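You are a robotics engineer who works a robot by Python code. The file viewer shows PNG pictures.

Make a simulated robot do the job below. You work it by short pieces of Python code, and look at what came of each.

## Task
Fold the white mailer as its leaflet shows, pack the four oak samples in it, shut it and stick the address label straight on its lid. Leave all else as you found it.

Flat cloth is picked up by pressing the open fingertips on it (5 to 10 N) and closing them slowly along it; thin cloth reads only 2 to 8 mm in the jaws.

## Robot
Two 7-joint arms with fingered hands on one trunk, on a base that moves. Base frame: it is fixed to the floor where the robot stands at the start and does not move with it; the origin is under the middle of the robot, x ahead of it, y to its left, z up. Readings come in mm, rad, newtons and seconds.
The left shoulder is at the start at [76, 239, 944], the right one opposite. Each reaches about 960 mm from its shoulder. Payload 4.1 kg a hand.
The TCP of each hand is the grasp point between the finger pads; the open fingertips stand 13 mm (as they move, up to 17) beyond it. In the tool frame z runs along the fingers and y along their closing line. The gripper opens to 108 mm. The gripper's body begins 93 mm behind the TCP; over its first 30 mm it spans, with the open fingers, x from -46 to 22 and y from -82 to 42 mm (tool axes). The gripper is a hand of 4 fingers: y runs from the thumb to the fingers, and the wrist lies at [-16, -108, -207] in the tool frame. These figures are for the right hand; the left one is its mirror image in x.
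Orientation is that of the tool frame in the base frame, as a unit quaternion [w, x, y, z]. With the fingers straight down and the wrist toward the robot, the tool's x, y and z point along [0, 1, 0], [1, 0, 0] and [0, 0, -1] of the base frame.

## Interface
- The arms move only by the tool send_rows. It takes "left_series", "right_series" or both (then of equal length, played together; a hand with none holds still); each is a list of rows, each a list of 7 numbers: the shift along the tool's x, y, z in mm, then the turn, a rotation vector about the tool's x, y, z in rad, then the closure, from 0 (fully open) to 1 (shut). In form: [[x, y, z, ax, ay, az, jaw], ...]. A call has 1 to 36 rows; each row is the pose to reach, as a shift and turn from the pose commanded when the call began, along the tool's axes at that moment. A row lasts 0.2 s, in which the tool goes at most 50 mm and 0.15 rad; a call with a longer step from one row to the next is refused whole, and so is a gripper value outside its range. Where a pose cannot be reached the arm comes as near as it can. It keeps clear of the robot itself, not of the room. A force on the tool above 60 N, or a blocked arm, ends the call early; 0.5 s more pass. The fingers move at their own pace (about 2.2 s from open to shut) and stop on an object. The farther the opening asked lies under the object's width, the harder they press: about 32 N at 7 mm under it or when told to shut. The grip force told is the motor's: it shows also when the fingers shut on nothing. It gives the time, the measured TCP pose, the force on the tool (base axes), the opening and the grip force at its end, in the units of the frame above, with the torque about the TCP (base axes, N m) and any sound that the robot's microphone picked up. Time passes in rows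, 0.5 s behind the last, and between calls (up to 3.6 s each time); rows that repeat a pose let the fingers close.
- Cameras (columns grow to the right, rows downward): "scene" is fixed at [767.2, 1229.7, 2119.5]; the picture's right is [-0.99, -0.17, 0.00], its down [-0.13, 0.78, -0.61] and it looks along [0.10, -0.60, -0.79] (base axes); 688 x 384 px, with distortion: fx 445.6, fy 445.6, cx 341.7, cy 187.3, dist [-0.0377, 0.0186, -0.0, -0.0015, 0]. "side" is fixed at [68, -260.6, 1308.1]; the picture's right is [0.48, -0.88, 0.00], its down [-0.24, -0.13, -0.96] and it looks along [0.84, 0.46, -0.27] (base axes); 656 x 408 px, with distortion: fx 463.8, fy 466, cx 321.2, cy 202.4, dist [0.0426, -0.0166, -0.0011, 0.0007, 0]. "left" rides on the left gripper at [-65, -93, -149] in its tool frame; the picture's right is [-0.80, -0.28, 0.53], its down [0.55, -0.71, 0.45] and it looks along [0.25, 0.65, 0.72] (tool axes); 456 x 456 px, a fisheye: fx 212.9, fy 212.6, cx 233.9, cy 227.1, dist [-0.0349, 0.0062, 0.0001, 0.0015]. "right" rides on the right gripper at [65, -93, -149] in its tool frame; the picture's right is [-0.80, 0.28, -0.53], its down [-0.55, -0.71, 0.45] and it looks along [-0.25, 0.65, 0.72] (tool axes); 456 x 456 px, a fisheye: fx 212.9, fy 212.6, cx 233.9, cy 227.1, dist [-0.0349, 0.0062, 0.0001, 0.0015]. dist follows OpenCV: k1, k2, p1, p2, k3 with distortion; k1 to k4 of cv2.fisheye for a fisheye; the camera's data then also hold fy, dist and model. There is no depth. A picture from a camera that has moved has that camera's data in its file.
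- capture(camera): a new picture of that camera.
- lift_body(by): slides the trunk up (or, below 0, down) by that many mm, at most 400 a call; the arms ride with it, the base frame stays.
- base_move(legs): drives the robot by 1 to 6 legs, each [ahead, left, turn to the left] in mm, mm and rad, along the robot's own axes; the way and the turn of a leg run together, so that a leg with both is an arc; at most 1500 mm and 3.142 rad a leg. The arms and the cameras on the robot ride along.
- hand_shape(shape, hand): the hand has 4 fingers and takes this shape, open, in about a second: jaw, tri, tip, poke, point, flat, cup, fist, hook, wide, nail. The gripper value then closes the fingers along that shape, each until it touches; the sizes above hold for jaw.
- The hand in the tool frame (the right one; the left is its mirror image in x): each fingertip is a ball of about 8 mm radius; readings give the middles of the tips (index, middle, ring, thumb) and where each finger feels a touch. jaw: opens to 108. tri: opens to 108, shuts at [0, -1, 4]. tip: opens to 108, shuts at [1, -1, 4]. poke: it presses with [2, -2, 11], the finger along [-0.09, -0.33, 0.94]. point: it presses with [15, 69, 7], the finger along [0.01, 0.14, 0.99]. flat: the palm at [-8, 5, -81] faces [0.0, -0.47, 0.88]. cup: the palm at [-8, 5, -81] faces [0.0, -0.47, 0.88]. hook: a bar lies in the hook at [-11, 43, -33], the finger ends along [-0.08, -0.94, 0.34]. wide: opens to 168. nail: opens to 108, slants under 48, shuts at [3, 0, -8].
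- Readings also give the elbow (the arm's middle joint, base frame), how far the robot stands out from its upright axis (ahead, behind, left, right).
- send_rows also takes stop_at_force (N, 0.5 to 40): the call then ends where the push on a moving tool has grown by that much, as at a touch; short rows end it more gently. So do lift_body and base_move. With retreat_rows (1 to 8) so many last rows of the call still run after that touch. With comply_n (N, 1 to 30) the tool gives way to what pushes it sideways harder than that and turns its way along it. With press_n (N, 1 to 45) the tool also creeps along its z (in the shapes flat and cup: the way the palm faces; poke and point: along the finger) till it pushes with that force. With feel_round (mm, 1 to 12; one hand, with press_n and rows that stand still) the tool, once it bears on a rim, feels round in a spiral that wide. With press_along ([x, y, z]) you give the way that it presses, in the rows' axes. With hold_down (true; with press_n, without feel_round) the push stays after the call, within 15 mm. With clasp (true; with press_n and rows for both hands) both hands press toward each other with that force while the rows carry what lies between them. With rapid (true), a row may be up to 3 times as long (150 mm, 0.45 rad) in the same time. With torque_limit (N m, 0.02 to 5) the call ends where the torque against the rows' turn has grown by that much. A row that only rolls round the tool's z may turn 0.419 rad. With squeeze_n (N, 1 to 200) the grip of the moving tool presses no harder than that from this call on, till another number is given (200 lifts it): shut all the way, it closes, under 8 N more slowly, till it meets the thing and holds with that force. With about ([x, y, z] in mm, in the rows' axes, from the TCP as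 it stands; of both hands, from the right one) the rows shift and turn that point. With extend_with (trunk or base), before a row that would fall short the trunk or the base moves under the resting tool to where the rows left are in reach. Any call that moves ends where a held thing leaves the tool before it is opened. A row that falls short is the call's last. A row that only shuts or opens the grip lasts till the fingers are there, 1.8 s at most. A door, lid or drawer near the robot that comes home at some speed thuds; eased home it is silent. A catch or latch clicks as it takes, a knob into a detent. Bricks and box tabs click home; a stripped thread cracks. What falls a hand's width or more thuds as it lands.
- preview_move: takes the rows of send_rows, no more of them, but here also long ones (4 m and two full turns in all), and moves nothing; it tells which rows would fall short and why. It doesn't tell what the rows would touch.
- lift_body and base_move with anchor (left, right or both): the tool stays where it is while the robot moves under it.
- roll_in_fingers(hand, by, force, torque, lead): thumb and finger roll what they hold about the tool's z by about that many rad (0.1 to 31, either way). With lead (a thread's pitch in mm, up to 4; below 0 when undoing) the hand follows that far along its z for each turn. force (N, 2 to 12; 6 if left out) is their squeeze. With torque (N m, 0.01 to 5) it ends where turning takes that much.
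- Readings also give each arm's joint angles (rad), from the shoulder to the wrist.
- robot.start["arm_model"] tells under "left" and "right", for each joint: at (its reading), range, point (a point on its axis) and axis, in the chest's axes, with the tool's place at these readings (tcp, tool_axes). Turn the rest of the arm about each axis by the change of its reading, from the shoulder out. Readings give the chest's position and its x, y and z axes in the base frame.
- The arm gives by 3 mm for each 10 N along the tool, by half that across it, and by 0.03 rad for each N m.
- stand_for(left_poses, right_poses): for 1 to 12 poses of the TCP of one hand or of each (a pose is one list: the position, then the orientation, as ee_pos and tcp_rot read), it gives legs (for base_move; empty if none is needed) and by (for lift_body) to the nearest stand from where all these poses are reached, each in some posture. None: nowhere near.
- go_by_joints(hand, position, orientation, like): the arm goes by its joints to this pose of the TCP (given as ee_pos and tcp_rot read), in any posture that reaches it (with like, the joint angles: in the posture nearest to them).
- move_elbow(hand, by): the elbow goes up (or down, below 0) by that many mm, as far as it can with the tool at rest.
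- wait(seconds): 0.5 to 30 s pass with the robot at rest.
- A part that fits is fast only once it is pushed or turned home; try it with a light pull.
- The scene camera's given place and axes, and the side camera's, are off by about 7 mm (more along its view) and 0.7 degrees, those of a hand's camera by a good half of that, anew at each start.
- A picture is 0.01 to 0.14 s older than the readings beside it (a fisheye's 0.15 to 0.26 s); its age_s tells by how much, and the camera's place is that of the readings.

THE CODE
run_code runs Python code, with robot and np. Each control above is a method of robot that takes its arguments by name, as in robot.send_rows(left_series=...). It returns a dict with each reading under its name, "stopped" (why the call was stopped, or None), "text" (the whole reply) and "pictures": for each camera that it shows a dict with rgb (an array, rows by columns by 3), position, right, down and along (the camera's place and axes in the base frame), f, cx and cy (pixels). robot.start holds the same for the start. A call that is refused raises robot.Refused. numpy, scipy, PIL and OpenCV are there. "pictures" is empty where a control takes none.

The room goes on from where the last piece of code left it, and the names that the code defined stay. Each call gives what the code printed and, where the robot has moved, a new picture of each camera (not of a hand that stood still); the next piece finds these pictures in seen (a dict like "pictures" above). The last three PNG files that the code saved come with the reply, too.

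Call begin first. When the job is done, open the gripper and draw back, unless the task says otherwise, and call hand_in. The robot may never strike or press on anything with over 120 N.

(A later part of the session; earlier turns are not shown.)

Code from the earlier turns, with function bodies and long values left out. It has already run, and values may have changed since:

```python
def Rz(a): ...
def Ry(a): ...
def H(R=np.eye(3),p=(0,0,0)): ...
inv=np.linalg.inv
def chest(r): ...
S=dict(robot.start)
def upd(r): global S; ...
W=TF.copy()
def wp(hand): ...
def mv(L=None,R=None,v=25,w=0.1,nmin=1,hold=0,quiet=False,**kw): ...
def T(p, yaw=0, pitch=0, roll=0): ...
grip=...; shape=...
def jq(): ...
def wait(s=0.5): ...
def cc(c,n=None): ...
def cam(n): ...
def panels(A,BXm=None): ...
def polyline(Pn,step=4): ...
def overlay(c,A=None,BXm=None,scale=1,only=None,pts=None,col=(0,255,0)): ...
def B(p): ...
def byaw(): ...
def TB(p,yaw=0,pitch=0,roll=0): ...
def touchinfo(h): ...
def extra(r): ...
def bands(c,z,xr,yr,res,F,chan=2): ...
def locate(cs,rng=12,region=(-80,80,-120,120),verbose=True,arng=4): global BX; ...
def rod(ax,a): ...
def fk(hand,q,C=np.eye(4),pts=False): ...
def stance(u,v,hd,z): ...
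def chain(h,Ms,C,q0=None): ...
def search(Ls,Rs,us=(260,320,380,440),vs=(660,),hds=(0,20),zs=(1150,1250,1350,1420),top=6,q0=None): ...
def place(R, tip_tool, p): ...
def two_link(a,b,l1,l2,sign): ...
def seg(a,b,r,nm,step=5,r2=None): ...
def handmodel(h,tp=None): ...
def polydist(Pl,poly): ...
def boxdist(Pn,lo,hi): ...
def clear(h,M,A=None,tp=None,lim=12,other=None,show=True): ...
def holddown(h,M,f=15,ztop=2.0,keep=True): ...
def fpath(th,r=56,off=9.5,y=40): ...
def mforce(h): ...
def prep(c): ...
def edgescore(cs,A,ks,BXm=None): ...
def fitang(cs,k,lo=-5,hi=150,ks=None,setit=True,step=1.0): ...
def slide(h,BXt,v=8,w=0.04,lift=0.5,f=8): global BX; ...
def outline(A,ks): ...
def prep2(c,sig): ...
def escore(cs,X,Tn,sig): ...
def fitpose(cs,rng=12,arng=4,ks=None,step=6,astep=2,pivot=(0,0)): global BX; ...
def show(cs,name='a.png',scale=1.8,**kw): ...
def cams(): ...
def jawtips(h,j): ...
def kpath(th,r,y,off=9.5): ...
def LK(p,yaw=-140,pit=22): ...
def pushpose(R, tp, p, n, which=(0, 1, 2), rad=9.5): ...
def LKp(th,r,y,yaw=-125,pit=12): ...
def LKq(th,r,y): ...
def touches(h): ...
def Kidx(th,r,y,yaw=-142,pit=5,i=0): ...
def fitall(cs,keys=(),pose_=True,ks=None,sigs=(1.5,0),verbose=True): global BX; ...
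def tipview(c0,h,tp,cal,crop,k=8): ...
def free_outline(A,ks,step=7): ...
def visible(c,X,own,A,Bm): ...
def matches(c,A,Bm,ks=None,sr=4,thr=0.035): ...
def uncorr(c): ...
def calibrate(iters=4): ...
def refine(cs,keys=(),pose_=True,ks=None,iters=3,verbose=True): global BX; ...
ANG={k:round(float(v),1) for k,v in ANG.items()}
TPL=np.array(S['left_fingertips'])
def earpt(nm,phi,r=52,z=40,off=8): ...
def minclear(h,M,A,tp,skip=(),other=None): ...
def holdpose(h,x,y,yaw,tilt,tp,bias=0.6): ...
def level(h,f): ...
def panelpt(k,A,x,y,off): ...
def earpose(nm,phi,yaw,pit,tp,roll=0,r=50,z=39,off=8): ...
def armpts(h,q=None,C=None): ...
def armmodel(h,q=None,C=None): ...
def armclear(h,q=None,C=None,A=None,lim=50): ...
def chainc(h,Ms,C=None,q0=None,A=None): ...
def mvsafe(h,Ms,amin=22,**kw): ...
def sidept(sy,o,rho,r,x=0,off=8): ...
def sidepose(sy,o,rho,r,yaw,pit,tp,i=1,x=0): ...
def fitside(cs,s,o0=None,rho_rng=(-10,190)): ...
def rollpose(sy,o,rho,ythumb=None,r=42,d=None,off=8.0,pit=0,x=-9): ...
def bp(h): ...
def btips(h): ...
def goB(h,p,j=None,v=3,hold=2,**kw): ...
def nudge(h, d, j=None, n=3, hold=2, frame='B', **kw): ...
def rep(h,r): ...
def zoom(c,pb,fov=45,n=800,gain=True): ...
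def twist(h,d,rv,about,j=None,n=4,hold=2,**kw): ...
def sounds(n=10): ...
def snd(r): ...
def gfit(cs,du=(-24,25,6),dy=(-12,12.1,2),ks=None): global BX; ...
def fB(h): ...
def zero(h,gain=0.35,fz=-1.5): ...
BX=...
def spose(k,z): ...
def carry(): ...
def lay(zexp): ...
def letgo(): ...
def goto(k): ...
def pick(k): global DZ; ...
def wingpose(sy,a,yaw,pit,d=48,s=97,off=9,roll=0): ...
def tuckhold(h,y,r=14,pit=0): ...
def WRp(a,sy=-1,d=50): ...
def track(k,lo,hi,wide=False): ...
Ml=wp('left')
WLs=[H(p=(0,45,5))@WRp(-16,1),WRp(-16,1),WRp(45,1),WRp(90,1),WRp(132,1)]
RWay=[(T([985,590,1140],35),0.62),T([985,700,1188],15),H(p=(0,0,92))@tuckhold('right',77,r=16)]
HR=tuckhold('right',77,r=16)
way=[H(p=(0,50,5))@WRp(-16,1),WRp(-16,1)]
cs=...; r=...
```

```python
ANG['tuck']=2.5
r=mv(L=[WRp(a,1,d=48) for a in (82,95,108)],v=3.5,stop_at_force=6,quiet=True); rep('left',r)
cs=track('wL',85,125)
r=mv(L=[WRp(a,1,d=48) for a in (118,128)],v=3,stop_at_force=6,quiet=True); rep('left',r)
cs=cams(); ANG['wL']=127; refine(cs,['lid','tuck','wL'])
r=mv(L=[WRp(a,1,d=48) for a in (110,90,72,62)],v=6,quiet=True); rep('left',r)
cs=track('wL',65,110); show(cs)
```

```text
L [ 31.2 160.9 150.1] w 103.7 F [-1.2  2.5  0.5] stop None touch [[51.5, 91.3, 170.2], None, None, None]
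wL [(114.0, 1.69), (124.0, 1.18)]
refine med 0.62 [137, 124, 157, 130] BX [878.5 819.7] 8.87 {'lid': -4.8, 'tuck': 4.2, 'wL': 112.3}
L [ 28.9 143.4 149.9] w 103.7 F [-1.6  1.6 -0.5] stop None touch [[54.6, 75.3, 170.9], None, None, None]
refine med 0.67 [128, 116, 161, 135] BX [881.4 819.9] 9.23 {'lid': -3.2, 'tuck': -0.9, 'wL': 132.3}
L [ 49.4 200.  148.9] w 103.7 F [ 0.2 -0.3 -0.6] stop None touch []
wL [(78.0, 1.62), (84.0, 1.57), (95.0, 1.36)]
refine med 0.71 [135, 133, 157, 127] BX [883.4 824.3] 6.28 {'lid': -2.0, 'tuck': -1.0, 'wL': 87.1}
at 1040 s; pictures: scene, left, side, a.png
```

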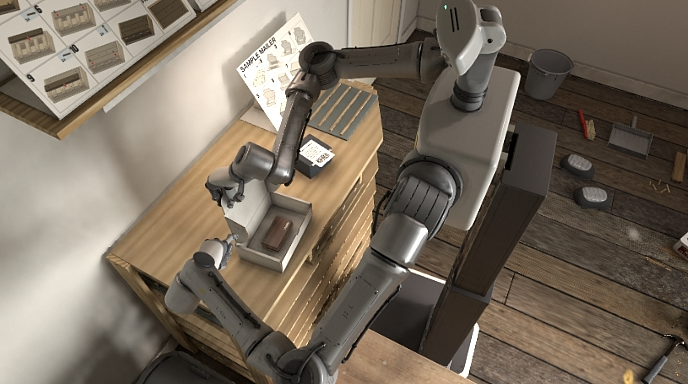

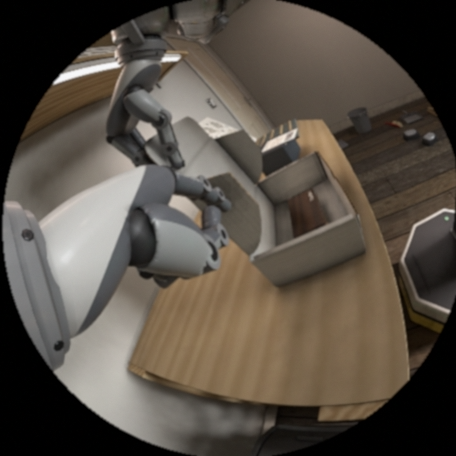

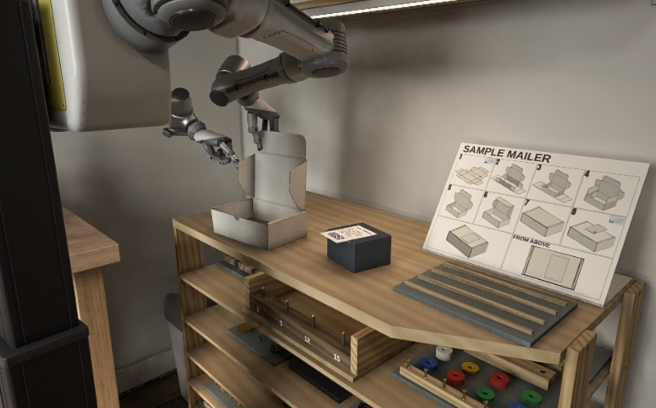

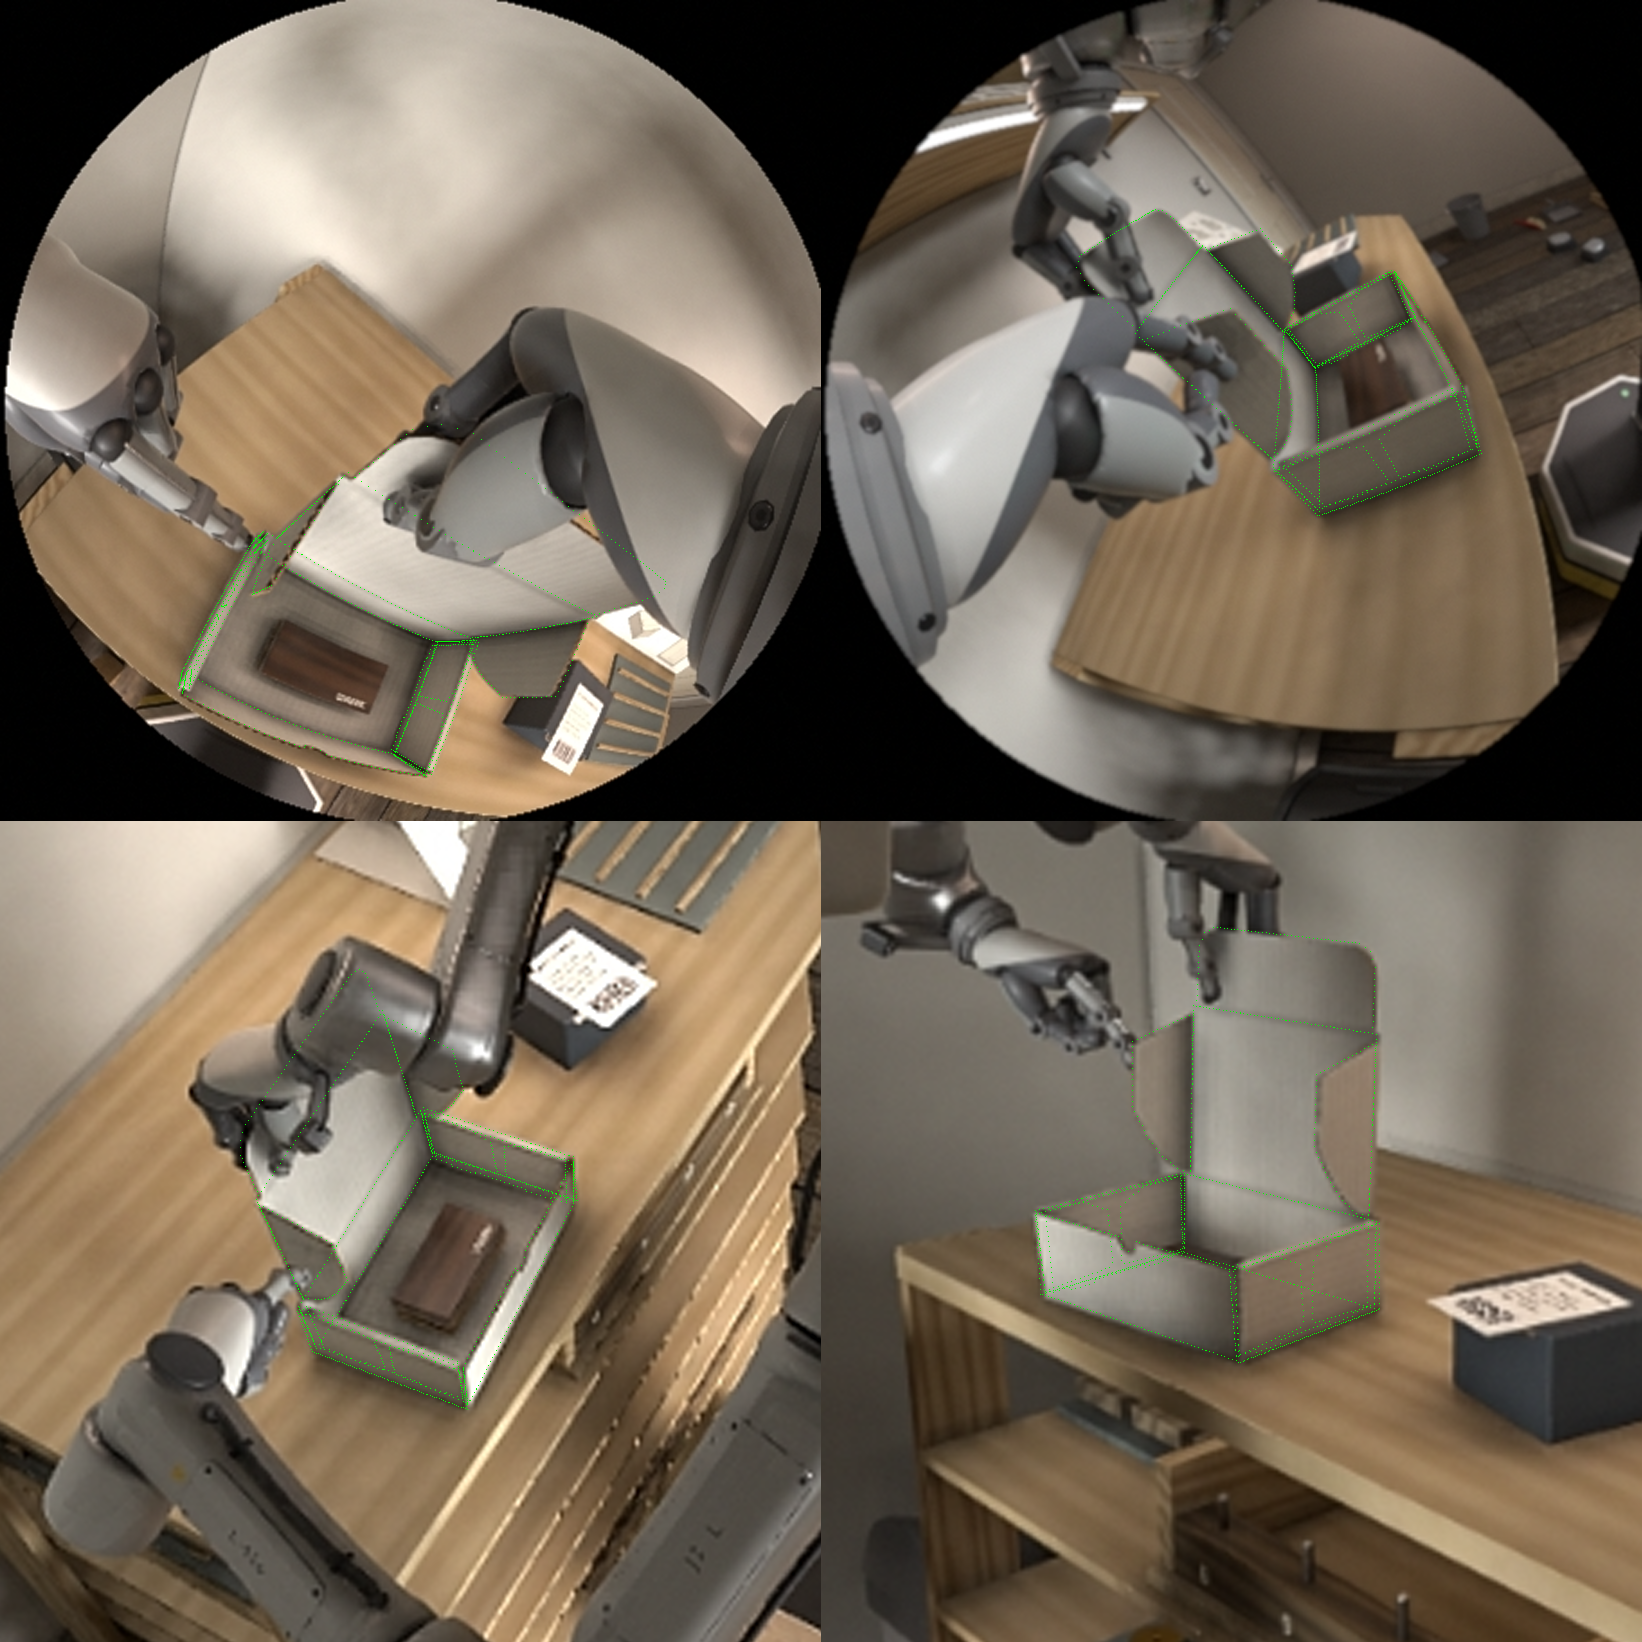

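```python
ANG.update(wL=87,wR=91,lid=-1,tuck=2)
def tuckpinch(phi,lid=0,r=42,y=0,lead=0,dyaw=4):
    A={'lid':lid,'tuck':phi}; p=panelpt('tuck',A,r,y,0); pit=ANG['K']+lid+phi-90+lead
    return BX@H(Rz(np.radians(0))@Ry(-np.radians(pit))@T([0,0,0],dyaw)[:3,:3],p)
print(tuckpinch(90)[:3,:3].round(2), T([0,0,0],6,87)[:3,:3].round(2))
TP=[H(p=(0,0,50))@tuckpinch(2),tuckpinch(2)]+[tuckpinch(p,0,lead=min(p/3,8)) for p in (15,30,45,60,75,88)]
chainc('right',TP)
for p,M in zip((2,2,15,30,45,60,75,88),TP): clear('right',M,{**ANG,'tuck':p},jawtips('right',1.0),lim=15)
def backstop(y=25,z=45,yaw=-104,pit=25,gap=0): return BX@place(T([0,0,0],yaw,pit)[:3,:3],TPL[0],panelpt('K',{},z,y,9+gap))
for yaw in (-96,-104):
    Mb=backstop(yaw=yaw); clear('left',Mb,None,TPL,lim=25); chainc('left',[H(p=(10,130,40))@Mb,Mb])
```

```text
[[-0.11  0.04  0.99]
 [ 0.99  0.07  0.11]
 [-0.07  1.   -0.04]] [[-0.1   0.05  0.99]
 [ 0.99  0.01  0.1 ]
 [ 0.    1.   -0.05]]
[ 1.58  0.39 -1.56  1.87  0.88 -1.41  1.84] 0.59 0.0 [ 882.  461. 1433.] {}
[ 1.47  0.36 -1.57  1.82  0.77 -1.41  1.83] 0.59 0.0 [ 879.  462. 1385.] {}
[ 1.22  0.28 -1.51  1.88  0.24 -1.67  1.78] 0.33 0.0 [ 856.  457. 1285.] {}
[ 0.52 -0.02 -1.09  1.73 -0.72 -1.44  1.12] 0.38 0.0 [ 671.  492. 1079.] {}
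[ 0.42  0.01 -1.13  1.63 -1.08 -1.26  1.3 ] 0.41 0.0 [ 639.  473. 1060.] {}
[ 0.39  0.04 -1.17  1.48 -1.44 -1.21  1.59] 0.44 0.0 [ 633.  458. 1055.] {}
[ 0.44  0.05 -1.22  1.27 -1.71 -1.32  1.88] 0.46 0.0 [ 648.  458. 1062.] {'fore-F': 29}
[ 0.5   0.02 -1.27  1.02 -1.88 -1.5   2.08] 0.42 0.0 [ 665.  477. 1073.] {'fore-base': 22, 'fore-F': -2, 'wristbox-F': 18, 'fore-eFR': 15, 'fore-oR': 18, 'fore-sR': 20, 'fore-iR': 20, 'fore-table': 11, 'wristbox-table': 37}
r {'idx-tuck': 12.2, 'mid-tuck': 13.0}
r {'ring-tuck': -2.4, 'thumb-tuck': 2.7, 'idx-tuck': -5.8, 'mid-tuck': -4.0}
r {'ring-tuck': -2.3, 'thumb-tuck': 2.4, 'idx-tuck': -5.4, 'mid-tuck': -3.6}
r {'ring-tuck': -2.2, 'thumb-tuck': 1.9, 'idx-tuck': -4.9, 'mid-tuck': -3.2}
r {'ring-tuck': -1.8, 'thumb-tuck': 1.5, 'idx-tuck': -4.6, 'mid-tuck': -2.8}
r {'ring-tuck': -1.2, 'thumb-tuck': 1.0, 'idx-tuck': -4.0, 'mid-tuck': -2.3}
r {'ring-tuck': -0.6, 'thumb-tuck': 0.4, 'idx-tuck': -3.4, 'mid-tuck': -1.7}
r {'ring-tuck': -0.1, 'thumb-tuck': -0.2, 'idx-tuck': -2.9, 'mid-tuck': -1.1}
l {'thumb-K': 9.4, 'idx-K': -0.0, 'thumb-eKL': 14.9, 'palm-lid': 4.4, 'thumb-lid': 13.5, 'idx-lid': 1.4, 'palm-wL': 4.7, 'thumb-wL': 16.5, 'idx-wL': 9.3, 'thumb-oL': 15.9, 'thumb-sL': 20.7, 'thumb-iL': 20.0}
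[ 0.78  0.56 -0.13  0.54  1.6  -1.74 -1.89] 0.27 10.9 [ 718. 1084. 1209.] {}
[ 0.64  0.5  -0.38  0.89  1.77 -1.46 -1.7 ] 0.54 0.0 [ 682. 1065. 1155.] {}
l {'thumb-K': 14.9, 'idx-K': 0.0, 'palm-lid': 14.7, 'thumb-lid': 18.1, 'idx-lid': 4.3, 'palm-wL': 15.4, 'idx-wL': 19.0}
[ 0.8   0.56 -0.19  0.57  1.6  -1.81 -1.92] 0.19 30.7 [ 724. 1081. 1214.] {}
[ 0.84  0.39 -0.35  0.47  1.68 -1.63 -1.95] 0.38 0.0 [ 746. 1015. 1197.] {}
at 1040 s; pictures: none, as the robot has not moved
```

```python
PH=[(2,-1,0),(12,1,4),(28,-2,6),(45,-6,5),(60,-10,3),(75,-13,0),(85,-15,0),(93,-16,-2)]
TP=[tuckpinch(p,l,lead=ld) for p,l,ld in PH]
q=None
for (p,l,ld),(q,e,m,ps) in zip(PH,chain('right',TP,chest(S))):
    print(p,q.round(2),round(m,2),armclear('right',q,None,{**ANG,'tuck':p,'lid':l},lim=60))
for C in (chest(S),stance(425,655,8,1370)):
  for y in (40,60):
    Mb=backstop(y=y,yaw=-98,pit=22); clear('left',Mb,None,TPL,lim=15); chainc('left',[H(p=(5,100,30))@Mb,Mb],C)
```

```text
2 [ 1.45  0.35 -1.54  1.8   0.78 -1.42  1.79] 0.58 {}
12 [ 1.31  0.31 -1.56  1.9   0.36 -1.63  1.85] 0.38 {}
28 [ 0.63  0.01 -1.1   1.75 -0.53 -1.54  1.14] 0.41 {}
45 [ 0.5  -0.   -1.11  1.67 -0.84 -1.35  1.2 ] 0.4 {}
60 [ 0.47  0.02 -1.13  1.58 -1.05 -1.24  1.35] 0.42 {}
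75 [ 0.45  0.04 -1.14  1.46 -1.27 -1.19  1.54] 0.44 {}
85 [ 0.47  0.05 -1.17  1.35 -1.44 -1.2   1.72] 0.45 {'fore-F': 38}
93 [ 0.48  0.05 -1.19  1.27 -1.54 -1.24  1.83] 0.45 {'fore-F': 17, 'wristbox-F': 56, 'fore-eFR': 43, 'fore-oR': 45, 'fore-sR': 45, 'fore-iR': 45}
l {'thumb-K': 10.6, 'idx-K': -0.0, 'palm-lid': 7.5, 'thumb-lid': 13.4, 'idx-lid': 1.9, 'palm-wL': 7.5, 'idx-wL': 8.2}
[ 0.87  0.53 -0.22  0.37  1.59 -1.71 -1.99] 0.29 0.1 [ 745. 1064. 1229.] {}
[ 0.66  0.53 -0.44  0.88  1.77 -1.47 -1.7 ] 0.54 0.0 [ 687. 1072. 1165.] {}
l {'thumb-K': 10.6, 'idx-K': -0.0, 'thumb-eKL': 12.4, 'thumb-lid': 13.4, 'idx-lid': 1.9, 'idx-wL': 4.7, 'thumb-oL': 13.7}
[ 0.82  0.56 -0.2   0.47  1.59 -1.73 -1.95] 0.28 6.6 [ 728. 1080. 1218.] {}
[ 0.67  0.54 -0.43  0.83  1.78 -1.5  -1.75] 0.51 0.0 [ 690. 1077. 1171.] {}
l {'thumb-K': 10.6, 'idx-K': -0.0, 'palm-lid': 7.5, 'thumb-lid': 13.4, 'idx-lid': 1.9, 'palm-wL': 7.5, 'idx-wL': 8.2}
[ 0.66  0.72 -0.48  1.02  1.93 -1.57 -1.67] 0.44 0.0 [ 686. 1148. 1166.] {}
[ 0.58  0.63 -0.53  1.23  1.86 -1.39 -1.53] 0.62 0.0 [ 672. 1123. 1128.] {}
l {'thumb-K': 10.6, 'idx-K': -0.0, 'thumb-eKL': 12.4, 'thumb-lid': 13.4, 'idx-lid': 1.9, 'idx-wL': 4.7, 'thumb-oL': 13.7}
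[ 0.67  0.73 -0.48  0.95  1.94 -1.6  -1.72] 0.41 0.0 [ 690. 1150. 1172.] {}
[ 0.58  0.65 -0.52  1.19  1.87 -1.42 -1.56] 0.59 0.0 [ 671. 1129. 1133.] {}
at 1040 s; pictures: none, as the robot has not moved
```

```python
ok=mvsafe('left',[H(p=(0,60,0))@wp('left'),TB([60,300,150],-85,20)],v=20)
r=grip('right',0.68,2); wait(0.8)
cs=cams(); refine(cs,['lid','tuck'])
r=mv(R=[tuckpinch(ANG['tuck'],ANG['lid'],dyaw=0)],v=10,stop_at_force=4,quiet=True); rep('right',r)
Mq=wp('right')
r=mv(R=[(tuckpinch(ANG['tuck'],ANG['lid'],dyaw=4),0.85)],nmin=4,quiet=True)
r=grip('right',1.0,4,squeeze_n=30); rep('right',r)
cs=cams(); refine(cs,['lid','tuck','wL','wR']); jq()
```

```text
L p [ 910.6 1126.3 1011.4] y [ 0.18 -0.92  0.35] z [ 0.06 -0.34 -0.94] F [ 0.3 -0.3 -0.1] w 103.7 g 0.0 point
  arm {} []
refine med 0.79 [130, 101, 151, 130] BX [884.5 824.7] 6.45 {'lid': -1.1, 'tuck': 2.4}
R [ 86.9   2.4 257.7] w 34.8 F [ 0.4 -0.3  0.2] stop None touch []
R [ 86.3  -2.3 257.8] w 0.0 F [0.  0.9 0.2] stop None touch [[86.3, 6.7, 253.5], [85.8, -12.3, 255.0], [85.9, -28.9, 257.5], [83.6, -0.8, 255.8]]
refine med 0.64 [161, 111, 175, 109] BX [883.4 825.2] 6.07 {'lid': -0.6, 'tuck': 3.2, 'wL': 88.8, 'wR': 94.0}
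left [ 0.4   1.   -0.26  1.31  2.03 -1.48 -1.47] elbow [ 559. 1219. 1228.]
right [ 1.42  0.35 -1.52  1.82  0.75 -1.45  1.77] elbow [ 874.  454. 1368.]
chest [ 391.  655. 1407.]
at 1052 s; pictures: scene, right, left, side
```

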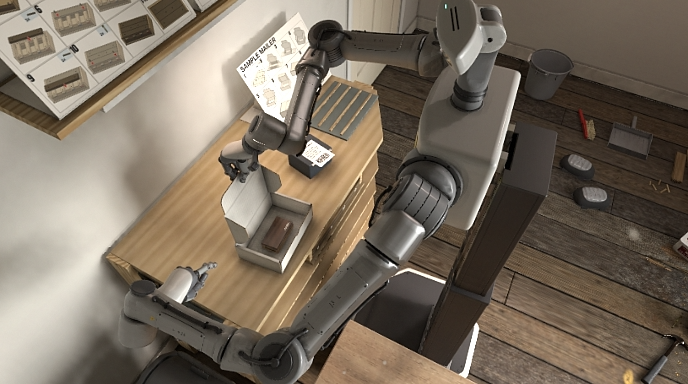

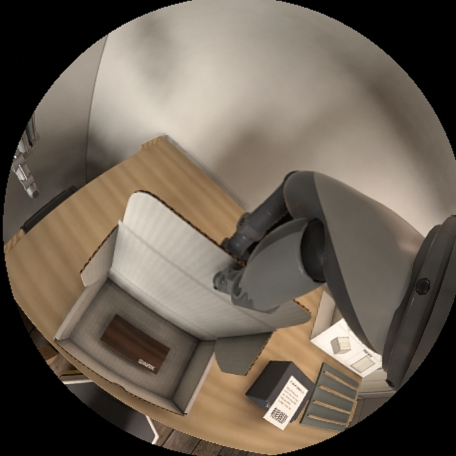

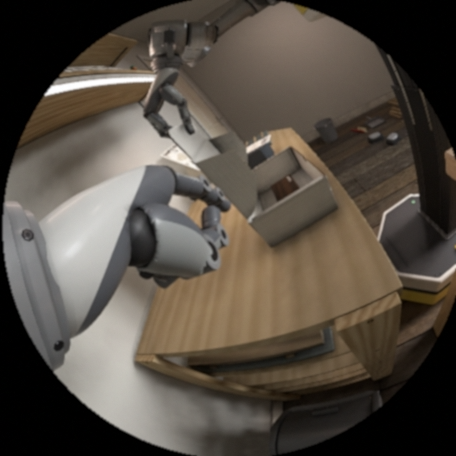

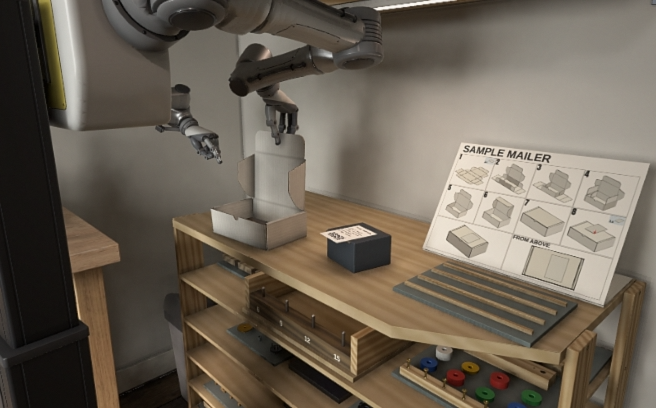

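```python
TP=[tuckpinch(p,l,y=-2,lead=ld) for p,l,ld in PH]
r=mv(R=TP[1:4],v=3,w=0.04,stop_at_force=9,quiet=True); rep('right',r); jq()
ANG.update(tuck=45,lid=-6); cs=cams(); refine(cs,['lid','tuck']); show(cs); print(armclear('right',lim=80))
```

```text
R [ 71.1  -1.2 256.2] w 0.0 F [-2.  -0.   1.7] stop stopped in row 19 (right hand): the force on the tool changed by as much as was asked; the commanded pose now lies on the row's line, as far along as the tool got touch [[73.6, 7.9, 254.2], [72.3, -10.1, 254.7], [71.3, -29.4, 257.5], [70.4, 0.0, 251.2]]
left [ 0.41  1.   -0.26  1.31  2.03 -1.48 -1.47] elbow [ 561. 1216. 1233.]
right [ 1.39  0.25 -1.85  1.89  0.06 -1.78  2.1 ] elbow [ 866.  484. 1330.]
chest [ 389.  655. 1406.]
refine med 0.64 [98, 87, 165, 105] BX [884.6 828.6] 3.61 {'lid': 0.7, 'tuck': 21.9}
{}
at 1056 s; pictures: scene, right, side, a.png
```

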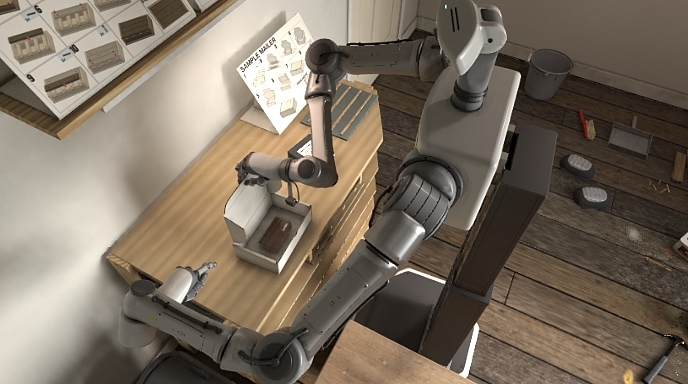

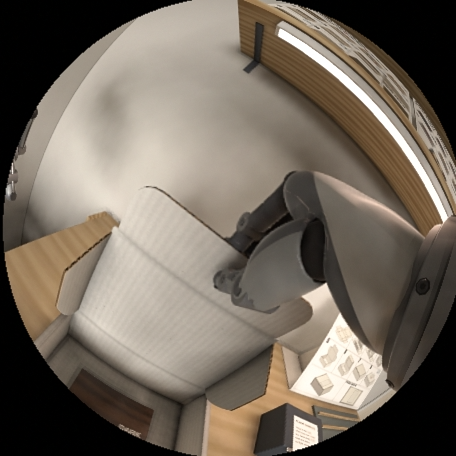

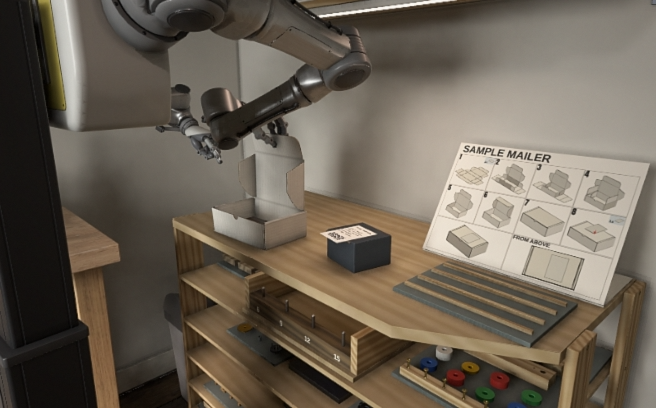

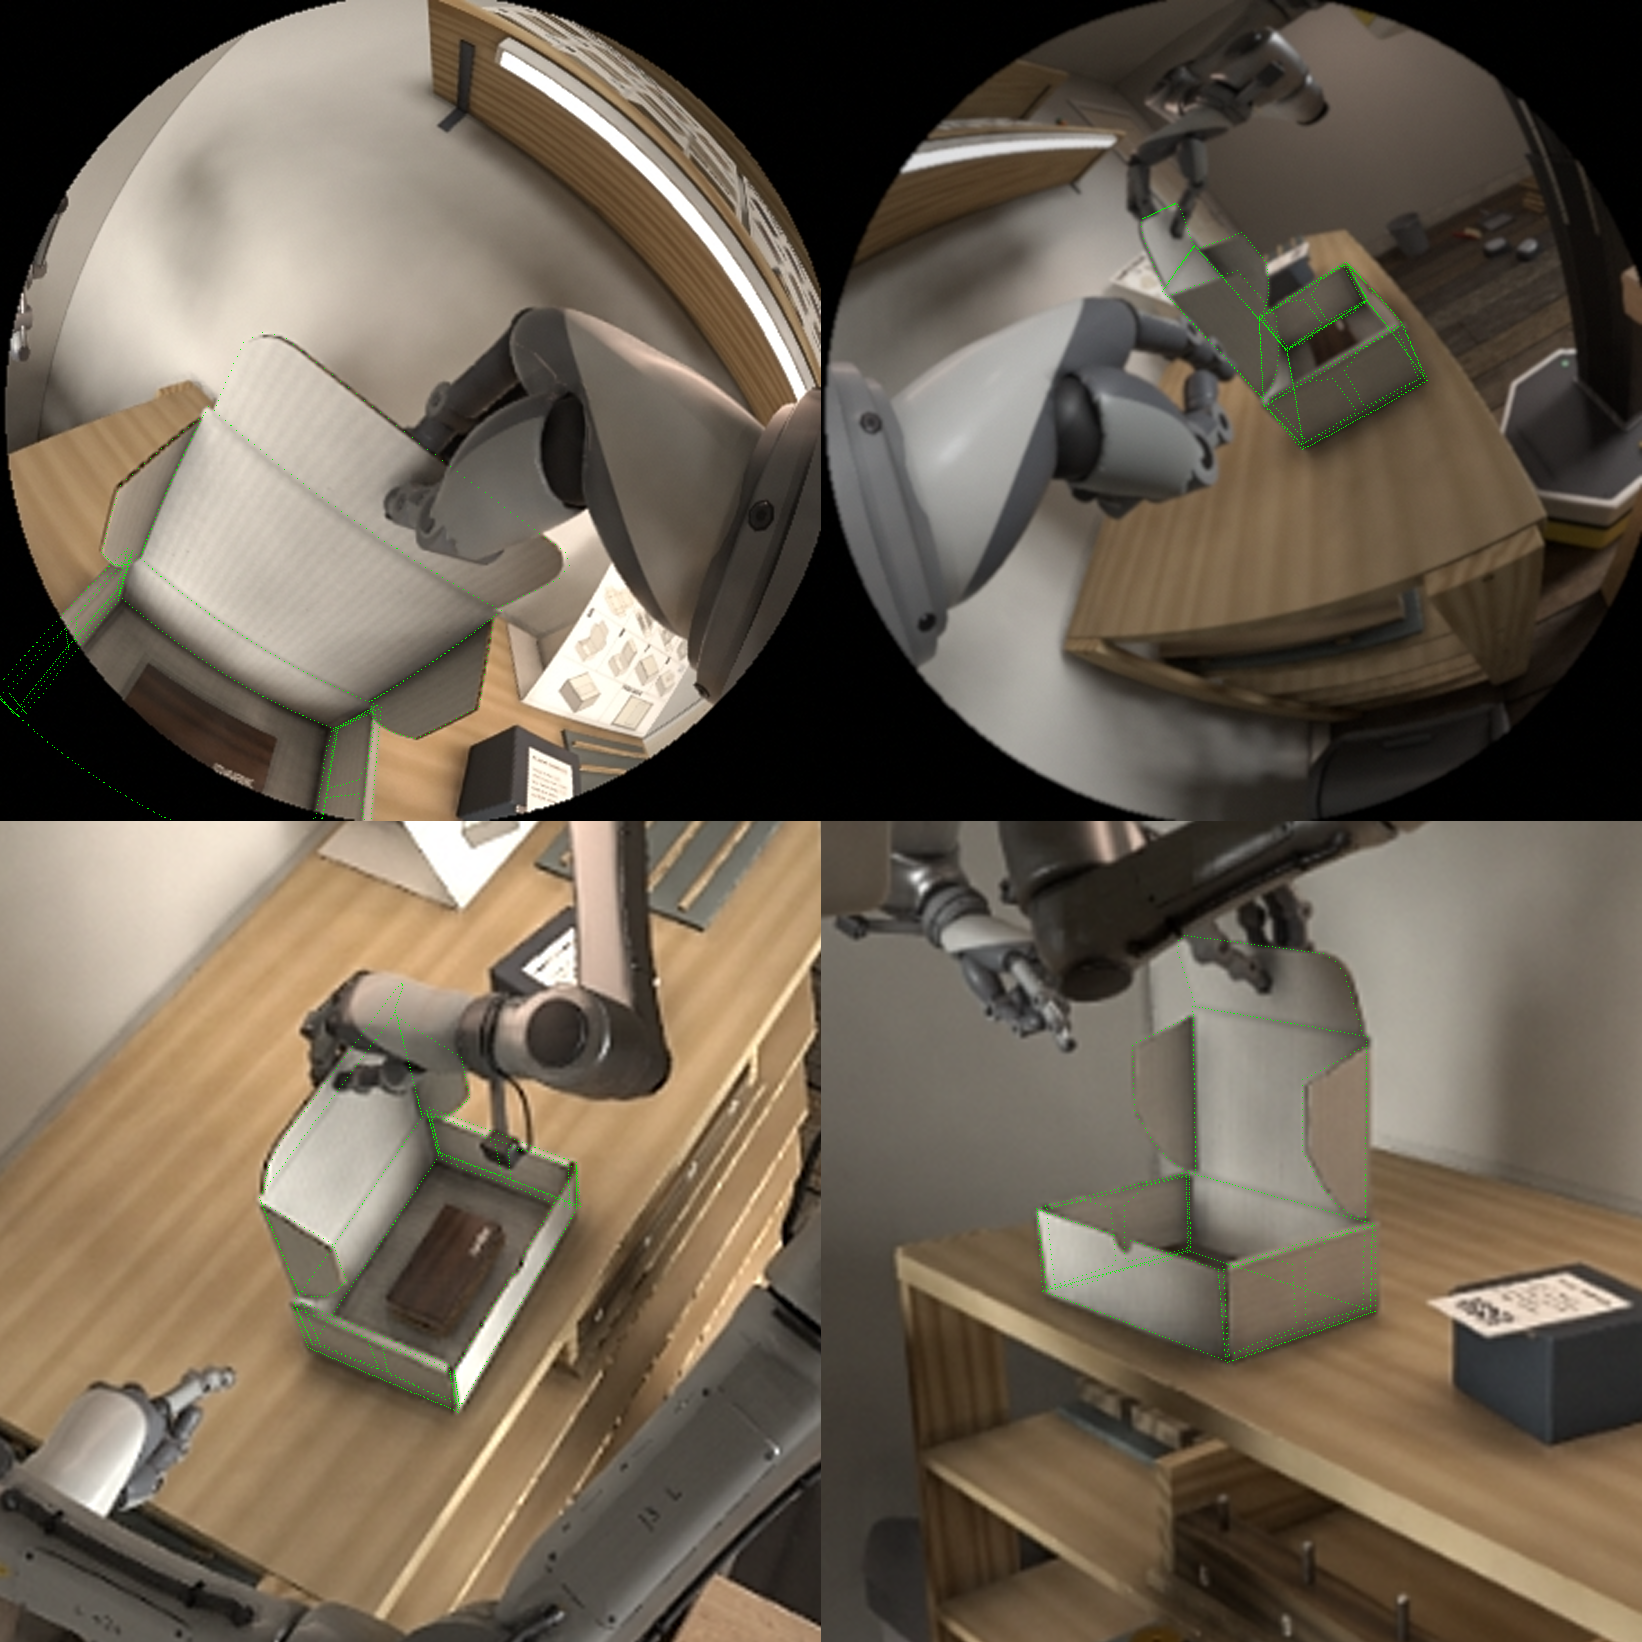

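```python
r=upd(robot.move_elbow(hand='right',by=-200)); jq(); rep('right',r)
PH=[(30,-1,10),(45,-5,10),(60,-9,8)]
TP=[tuckpinch(p,l,r=43,y=-3,lead=ld,dyaw=5) for p,l,ld in PH]
r=mv(R=TP,v=2.5,w=0.035,stop_at_force=12,quiet=True); rep('right',r); jq()
ANG.update(tuck=60,lid=-9); cs=cams(); fitang(cs,'tuck',20,80); refine(cs,['lid','tuck']); show(cs); print(armclear('right',lim=80))
```

```text
left [ 0.41  1.   -0.26  1.31  2.03 -1.48 -1.47] elbow [ 561. 1216. 1233.]
right [ 0.78  0.13 -1.31  1.78 -0.48 -1.62  1.39] elbow [ 757.  458. 1137.]
chest [ 389.  654. 1405.]
R [ 69.   -1.2 256.1] w 0.0 F [-1.5  1.3  2.8] stop None touch [[71.8, 7.5, 254.0], [71.0, -9.5, 254.5], [70.0, -28.5, 258.7], [68.5, -0.7, 251.0]]
R [ 70.6  -4.  244.5] w 0.0 F [-1.  -0.9 10.3] stop None touch [[73.8, 5.7, 242.7], [72.4, -11.7, 244.1], [69.7, -32.3, 246.6], [71.3, -3.3, 241.0]]
left [ 0.41  1.   -0.26  1.31  2.03 -1.48 -1.47] elbow [ 560. 1216. 1229.]
right [ 0.77  0.13 -1.48  1.56 -0.89 -1.6   1.63] elbow [ 750.  459. 1128.]
chest [ 388.  654. 1405.]
tuck [(54.0, 1.48), (58.0, 1.41), (69.0, 1.17), (78.0, 0.76)]
refine med 0.79 [79, 92, 149, 86] BX [895.6 830.5] 2.21 {'lid': -1.9, 'tuck': 52.2}
{}
at 1061 s; pictures: scene, right, side, a.png
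```

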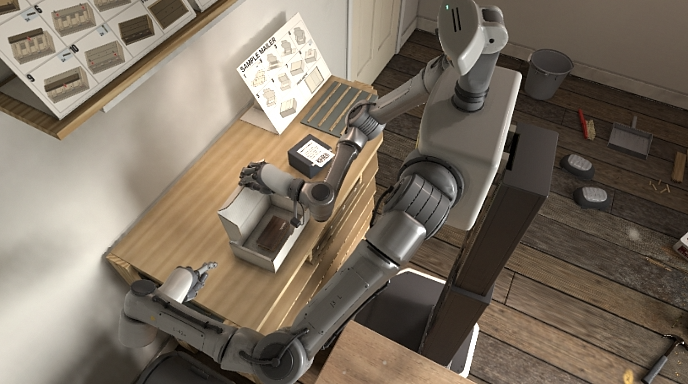

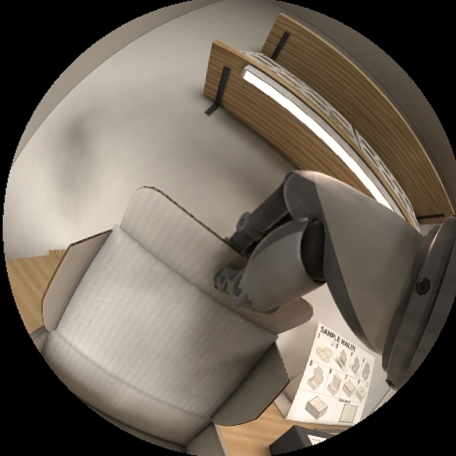

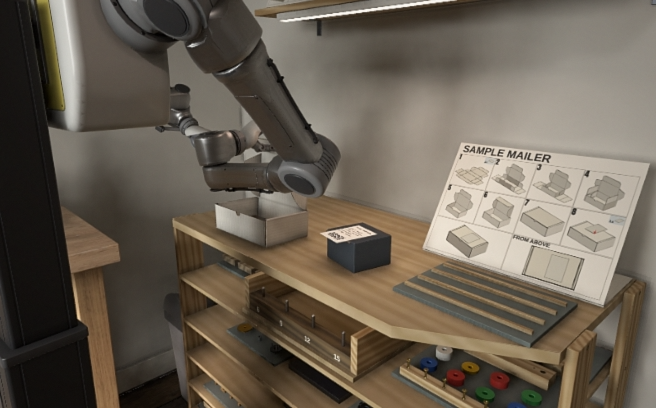

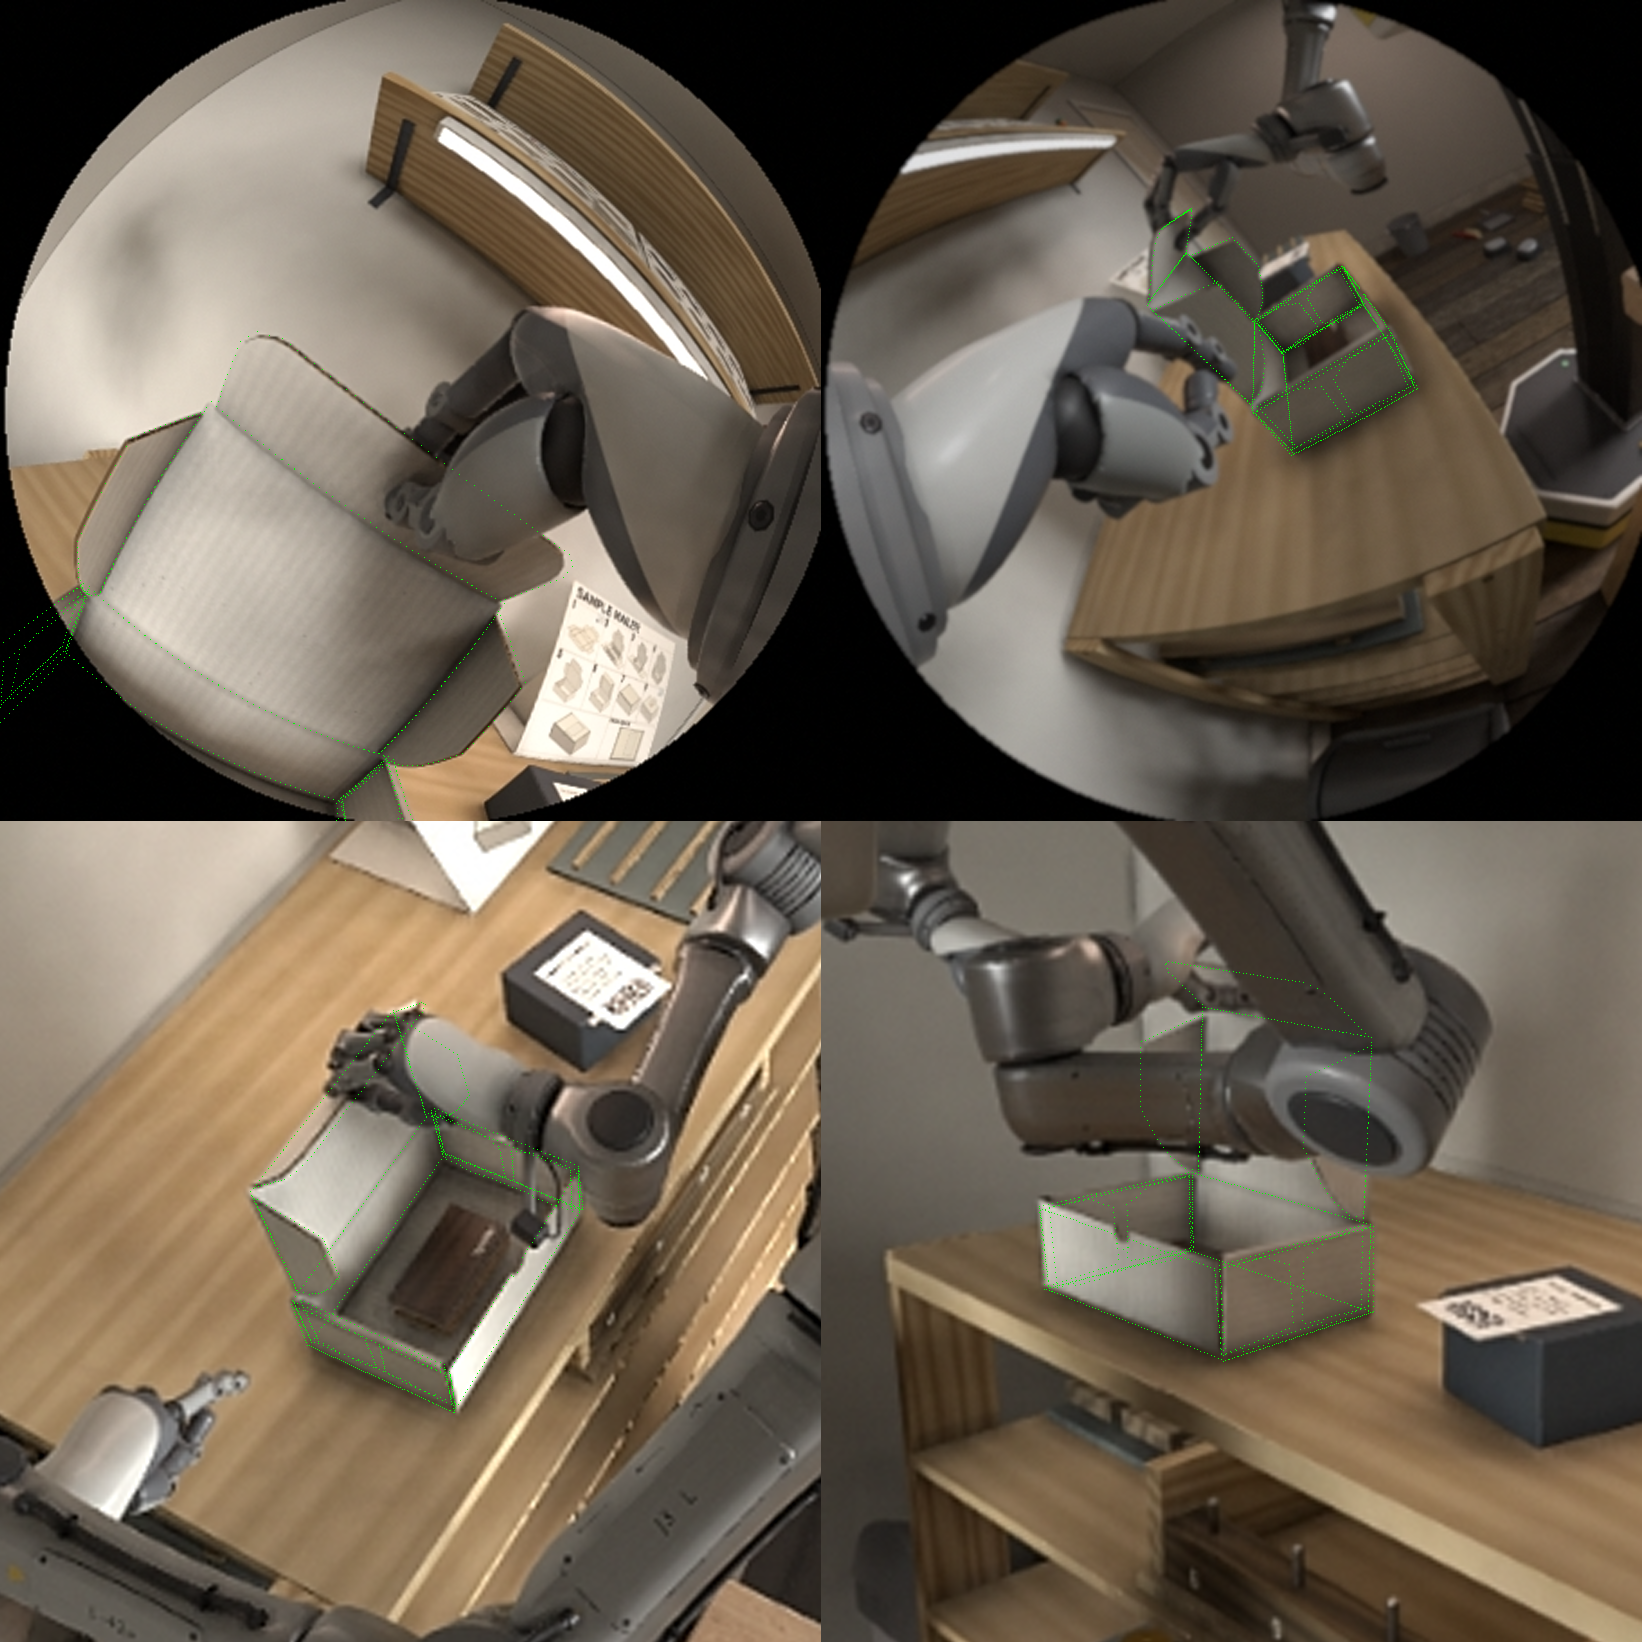

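```python
def creasemoment():
    r=wait(1.5); Rw=(W@BX)[:3,:3]
    F=-Rw.T@np.array(S['right_mean force']); Mo=-Rw.T@np.array(S['right_moment']); p=(inv(BX)@wp('right'))[:3,3]
    out=[]
    for k in ('tuck','lid'):
        c=panelpt(k,{},0,0,0); out.append(round(float(-(Mo+np.cross((p-c)/1000,F))[1]),3))
    print('F on card',F.round(1),'M',Mo.round(2),'closing moments tuck,lid',out)
creasemoment(); creasemoment(); print(wp('right')[:3,:3].round(3), touches('right'))
```

```text
F on card [ 1.1  1.2 -9. ] M [ 0.07 -0.   -0.13] closing moments tuck,lid [0.206, -0.046]
F on card [ 0.6  1.2 -8.4] M [ 0.05 -0.01 -0.09] closing moments tuck,lid [0.206, 0.02]
[[-0.108  0.534  0.838]
 [ 0.992  0.118  0.052]
 [-0.07   0.837 -0.543]] [array([ 64.3,   7.1, 241.3]), array([ 64.3,  -9.8, 242.9]), array([ 61.2, -29.9, 246. ]), array([ 62.5,  -1.8, 239.5])]
at 1064 s; pictures: scene, side
```

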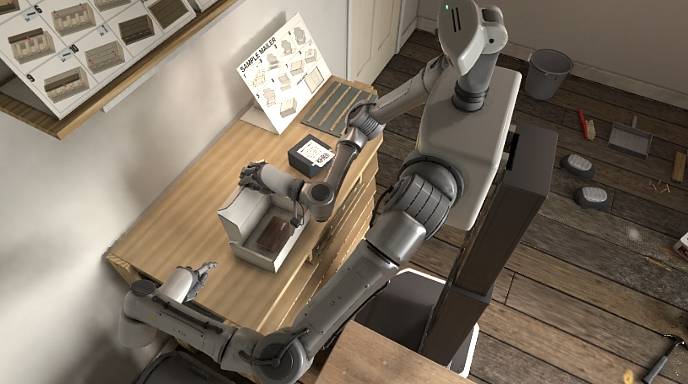

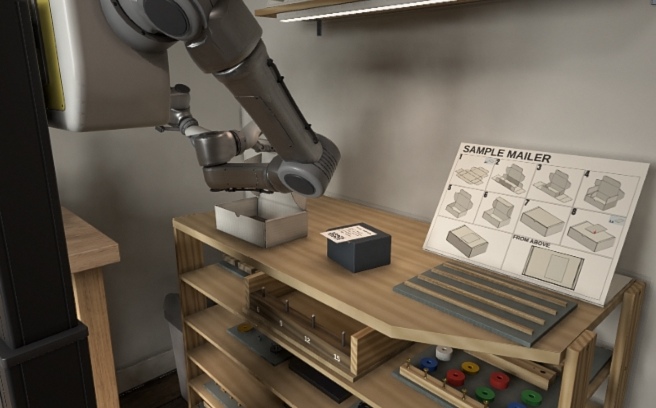

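```python
ANG['tuck']=52
PH=[(62,-3,2),(72,-4,-3)]
r=mv(R=[tuckpinch(p,l,r=40,y=-3,lead=ld,dyaw=5) for p,l,ld in PH],v=2.5,w=0.035,stop_at_force=12,quiet=True); rep('right',r); print(armclear('right',lim=80))
cs=cams(); ANG.update(tuck=70,lid=-4); refine(cs,['lid','tuck'])
PH=[(82,-5,-7),(92,-6,-11)]
r=mv(R=[tuckpinch(p,l,r=40,y=-3,lead=ld,dyaw=5) for p,l,ld in PH],v=2.5,w=0.035,stop_at_force=12,quiet=True); rep('right',r); print(armclear('right',lim=80)); jq()
cs=cams(); ANG.update(tuck=89,lid=-5); fitang(cs,'tuck',70,110); refine(cs,['lid','tuck']); show(cs); creasemoment()
```

```text
R [ 54.9  -3.4 232.2] w 0.0 F [-0.8  1.2  8.1] stop None touch [[59.5, 6.3, 231.0], [58.1, -11.2, 230.2], [53.5, -32.0, 232.2], [55.2, -2.2, 228.6]]
{}
refine med 0.7 [83, 102, 129, 83] BX [895.4 829.4] 2.33 {'lid': -3.7, 'tuck': 73.2}
R [ 58.9  -2.4 219.2] w 0.0 F [-0.2  2.9  9.9] stop None touch [[64.1, 6.8, 218.1], [63.4, -11.9, 218.0], [58.7, -28.8, 218.6], [59.1, -2.7, 215.4]]
{'fore-F': 38, 'wristbox-F': 72, 'fore-eFR': 53, 'fore-oR': 55, 'fore-sR': 56, 'fore-iR': 56, 'fore-table': 70}
left [ 0.41  1.   -0.26  1.31  2.03 -1.48 -1.47] elbow [ 563. 1214. 1229.]
right [ 0.76  0.09 -1.6   1.29 -1.13 -1.66  1.84] elbow [ 738.  473. 1124.]
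chest [ 388.  655. 1406.]
tuck [(95.0, 1.4), (108.0, 1.02), (78.0, 0.57)]
refine med 0.82 [82, 113, 135, 61] BX [896.2 829.4] 2.03 {'lid': -6.0, 'tuck': 95.0}
F on card [ 0.1 -2.8 -9.5] M [-0.06  0.2  -0.07] closing moments tuck,lid [0.18, -0.031]
at 1070 s; pictures: scene, right, side, a.png
```

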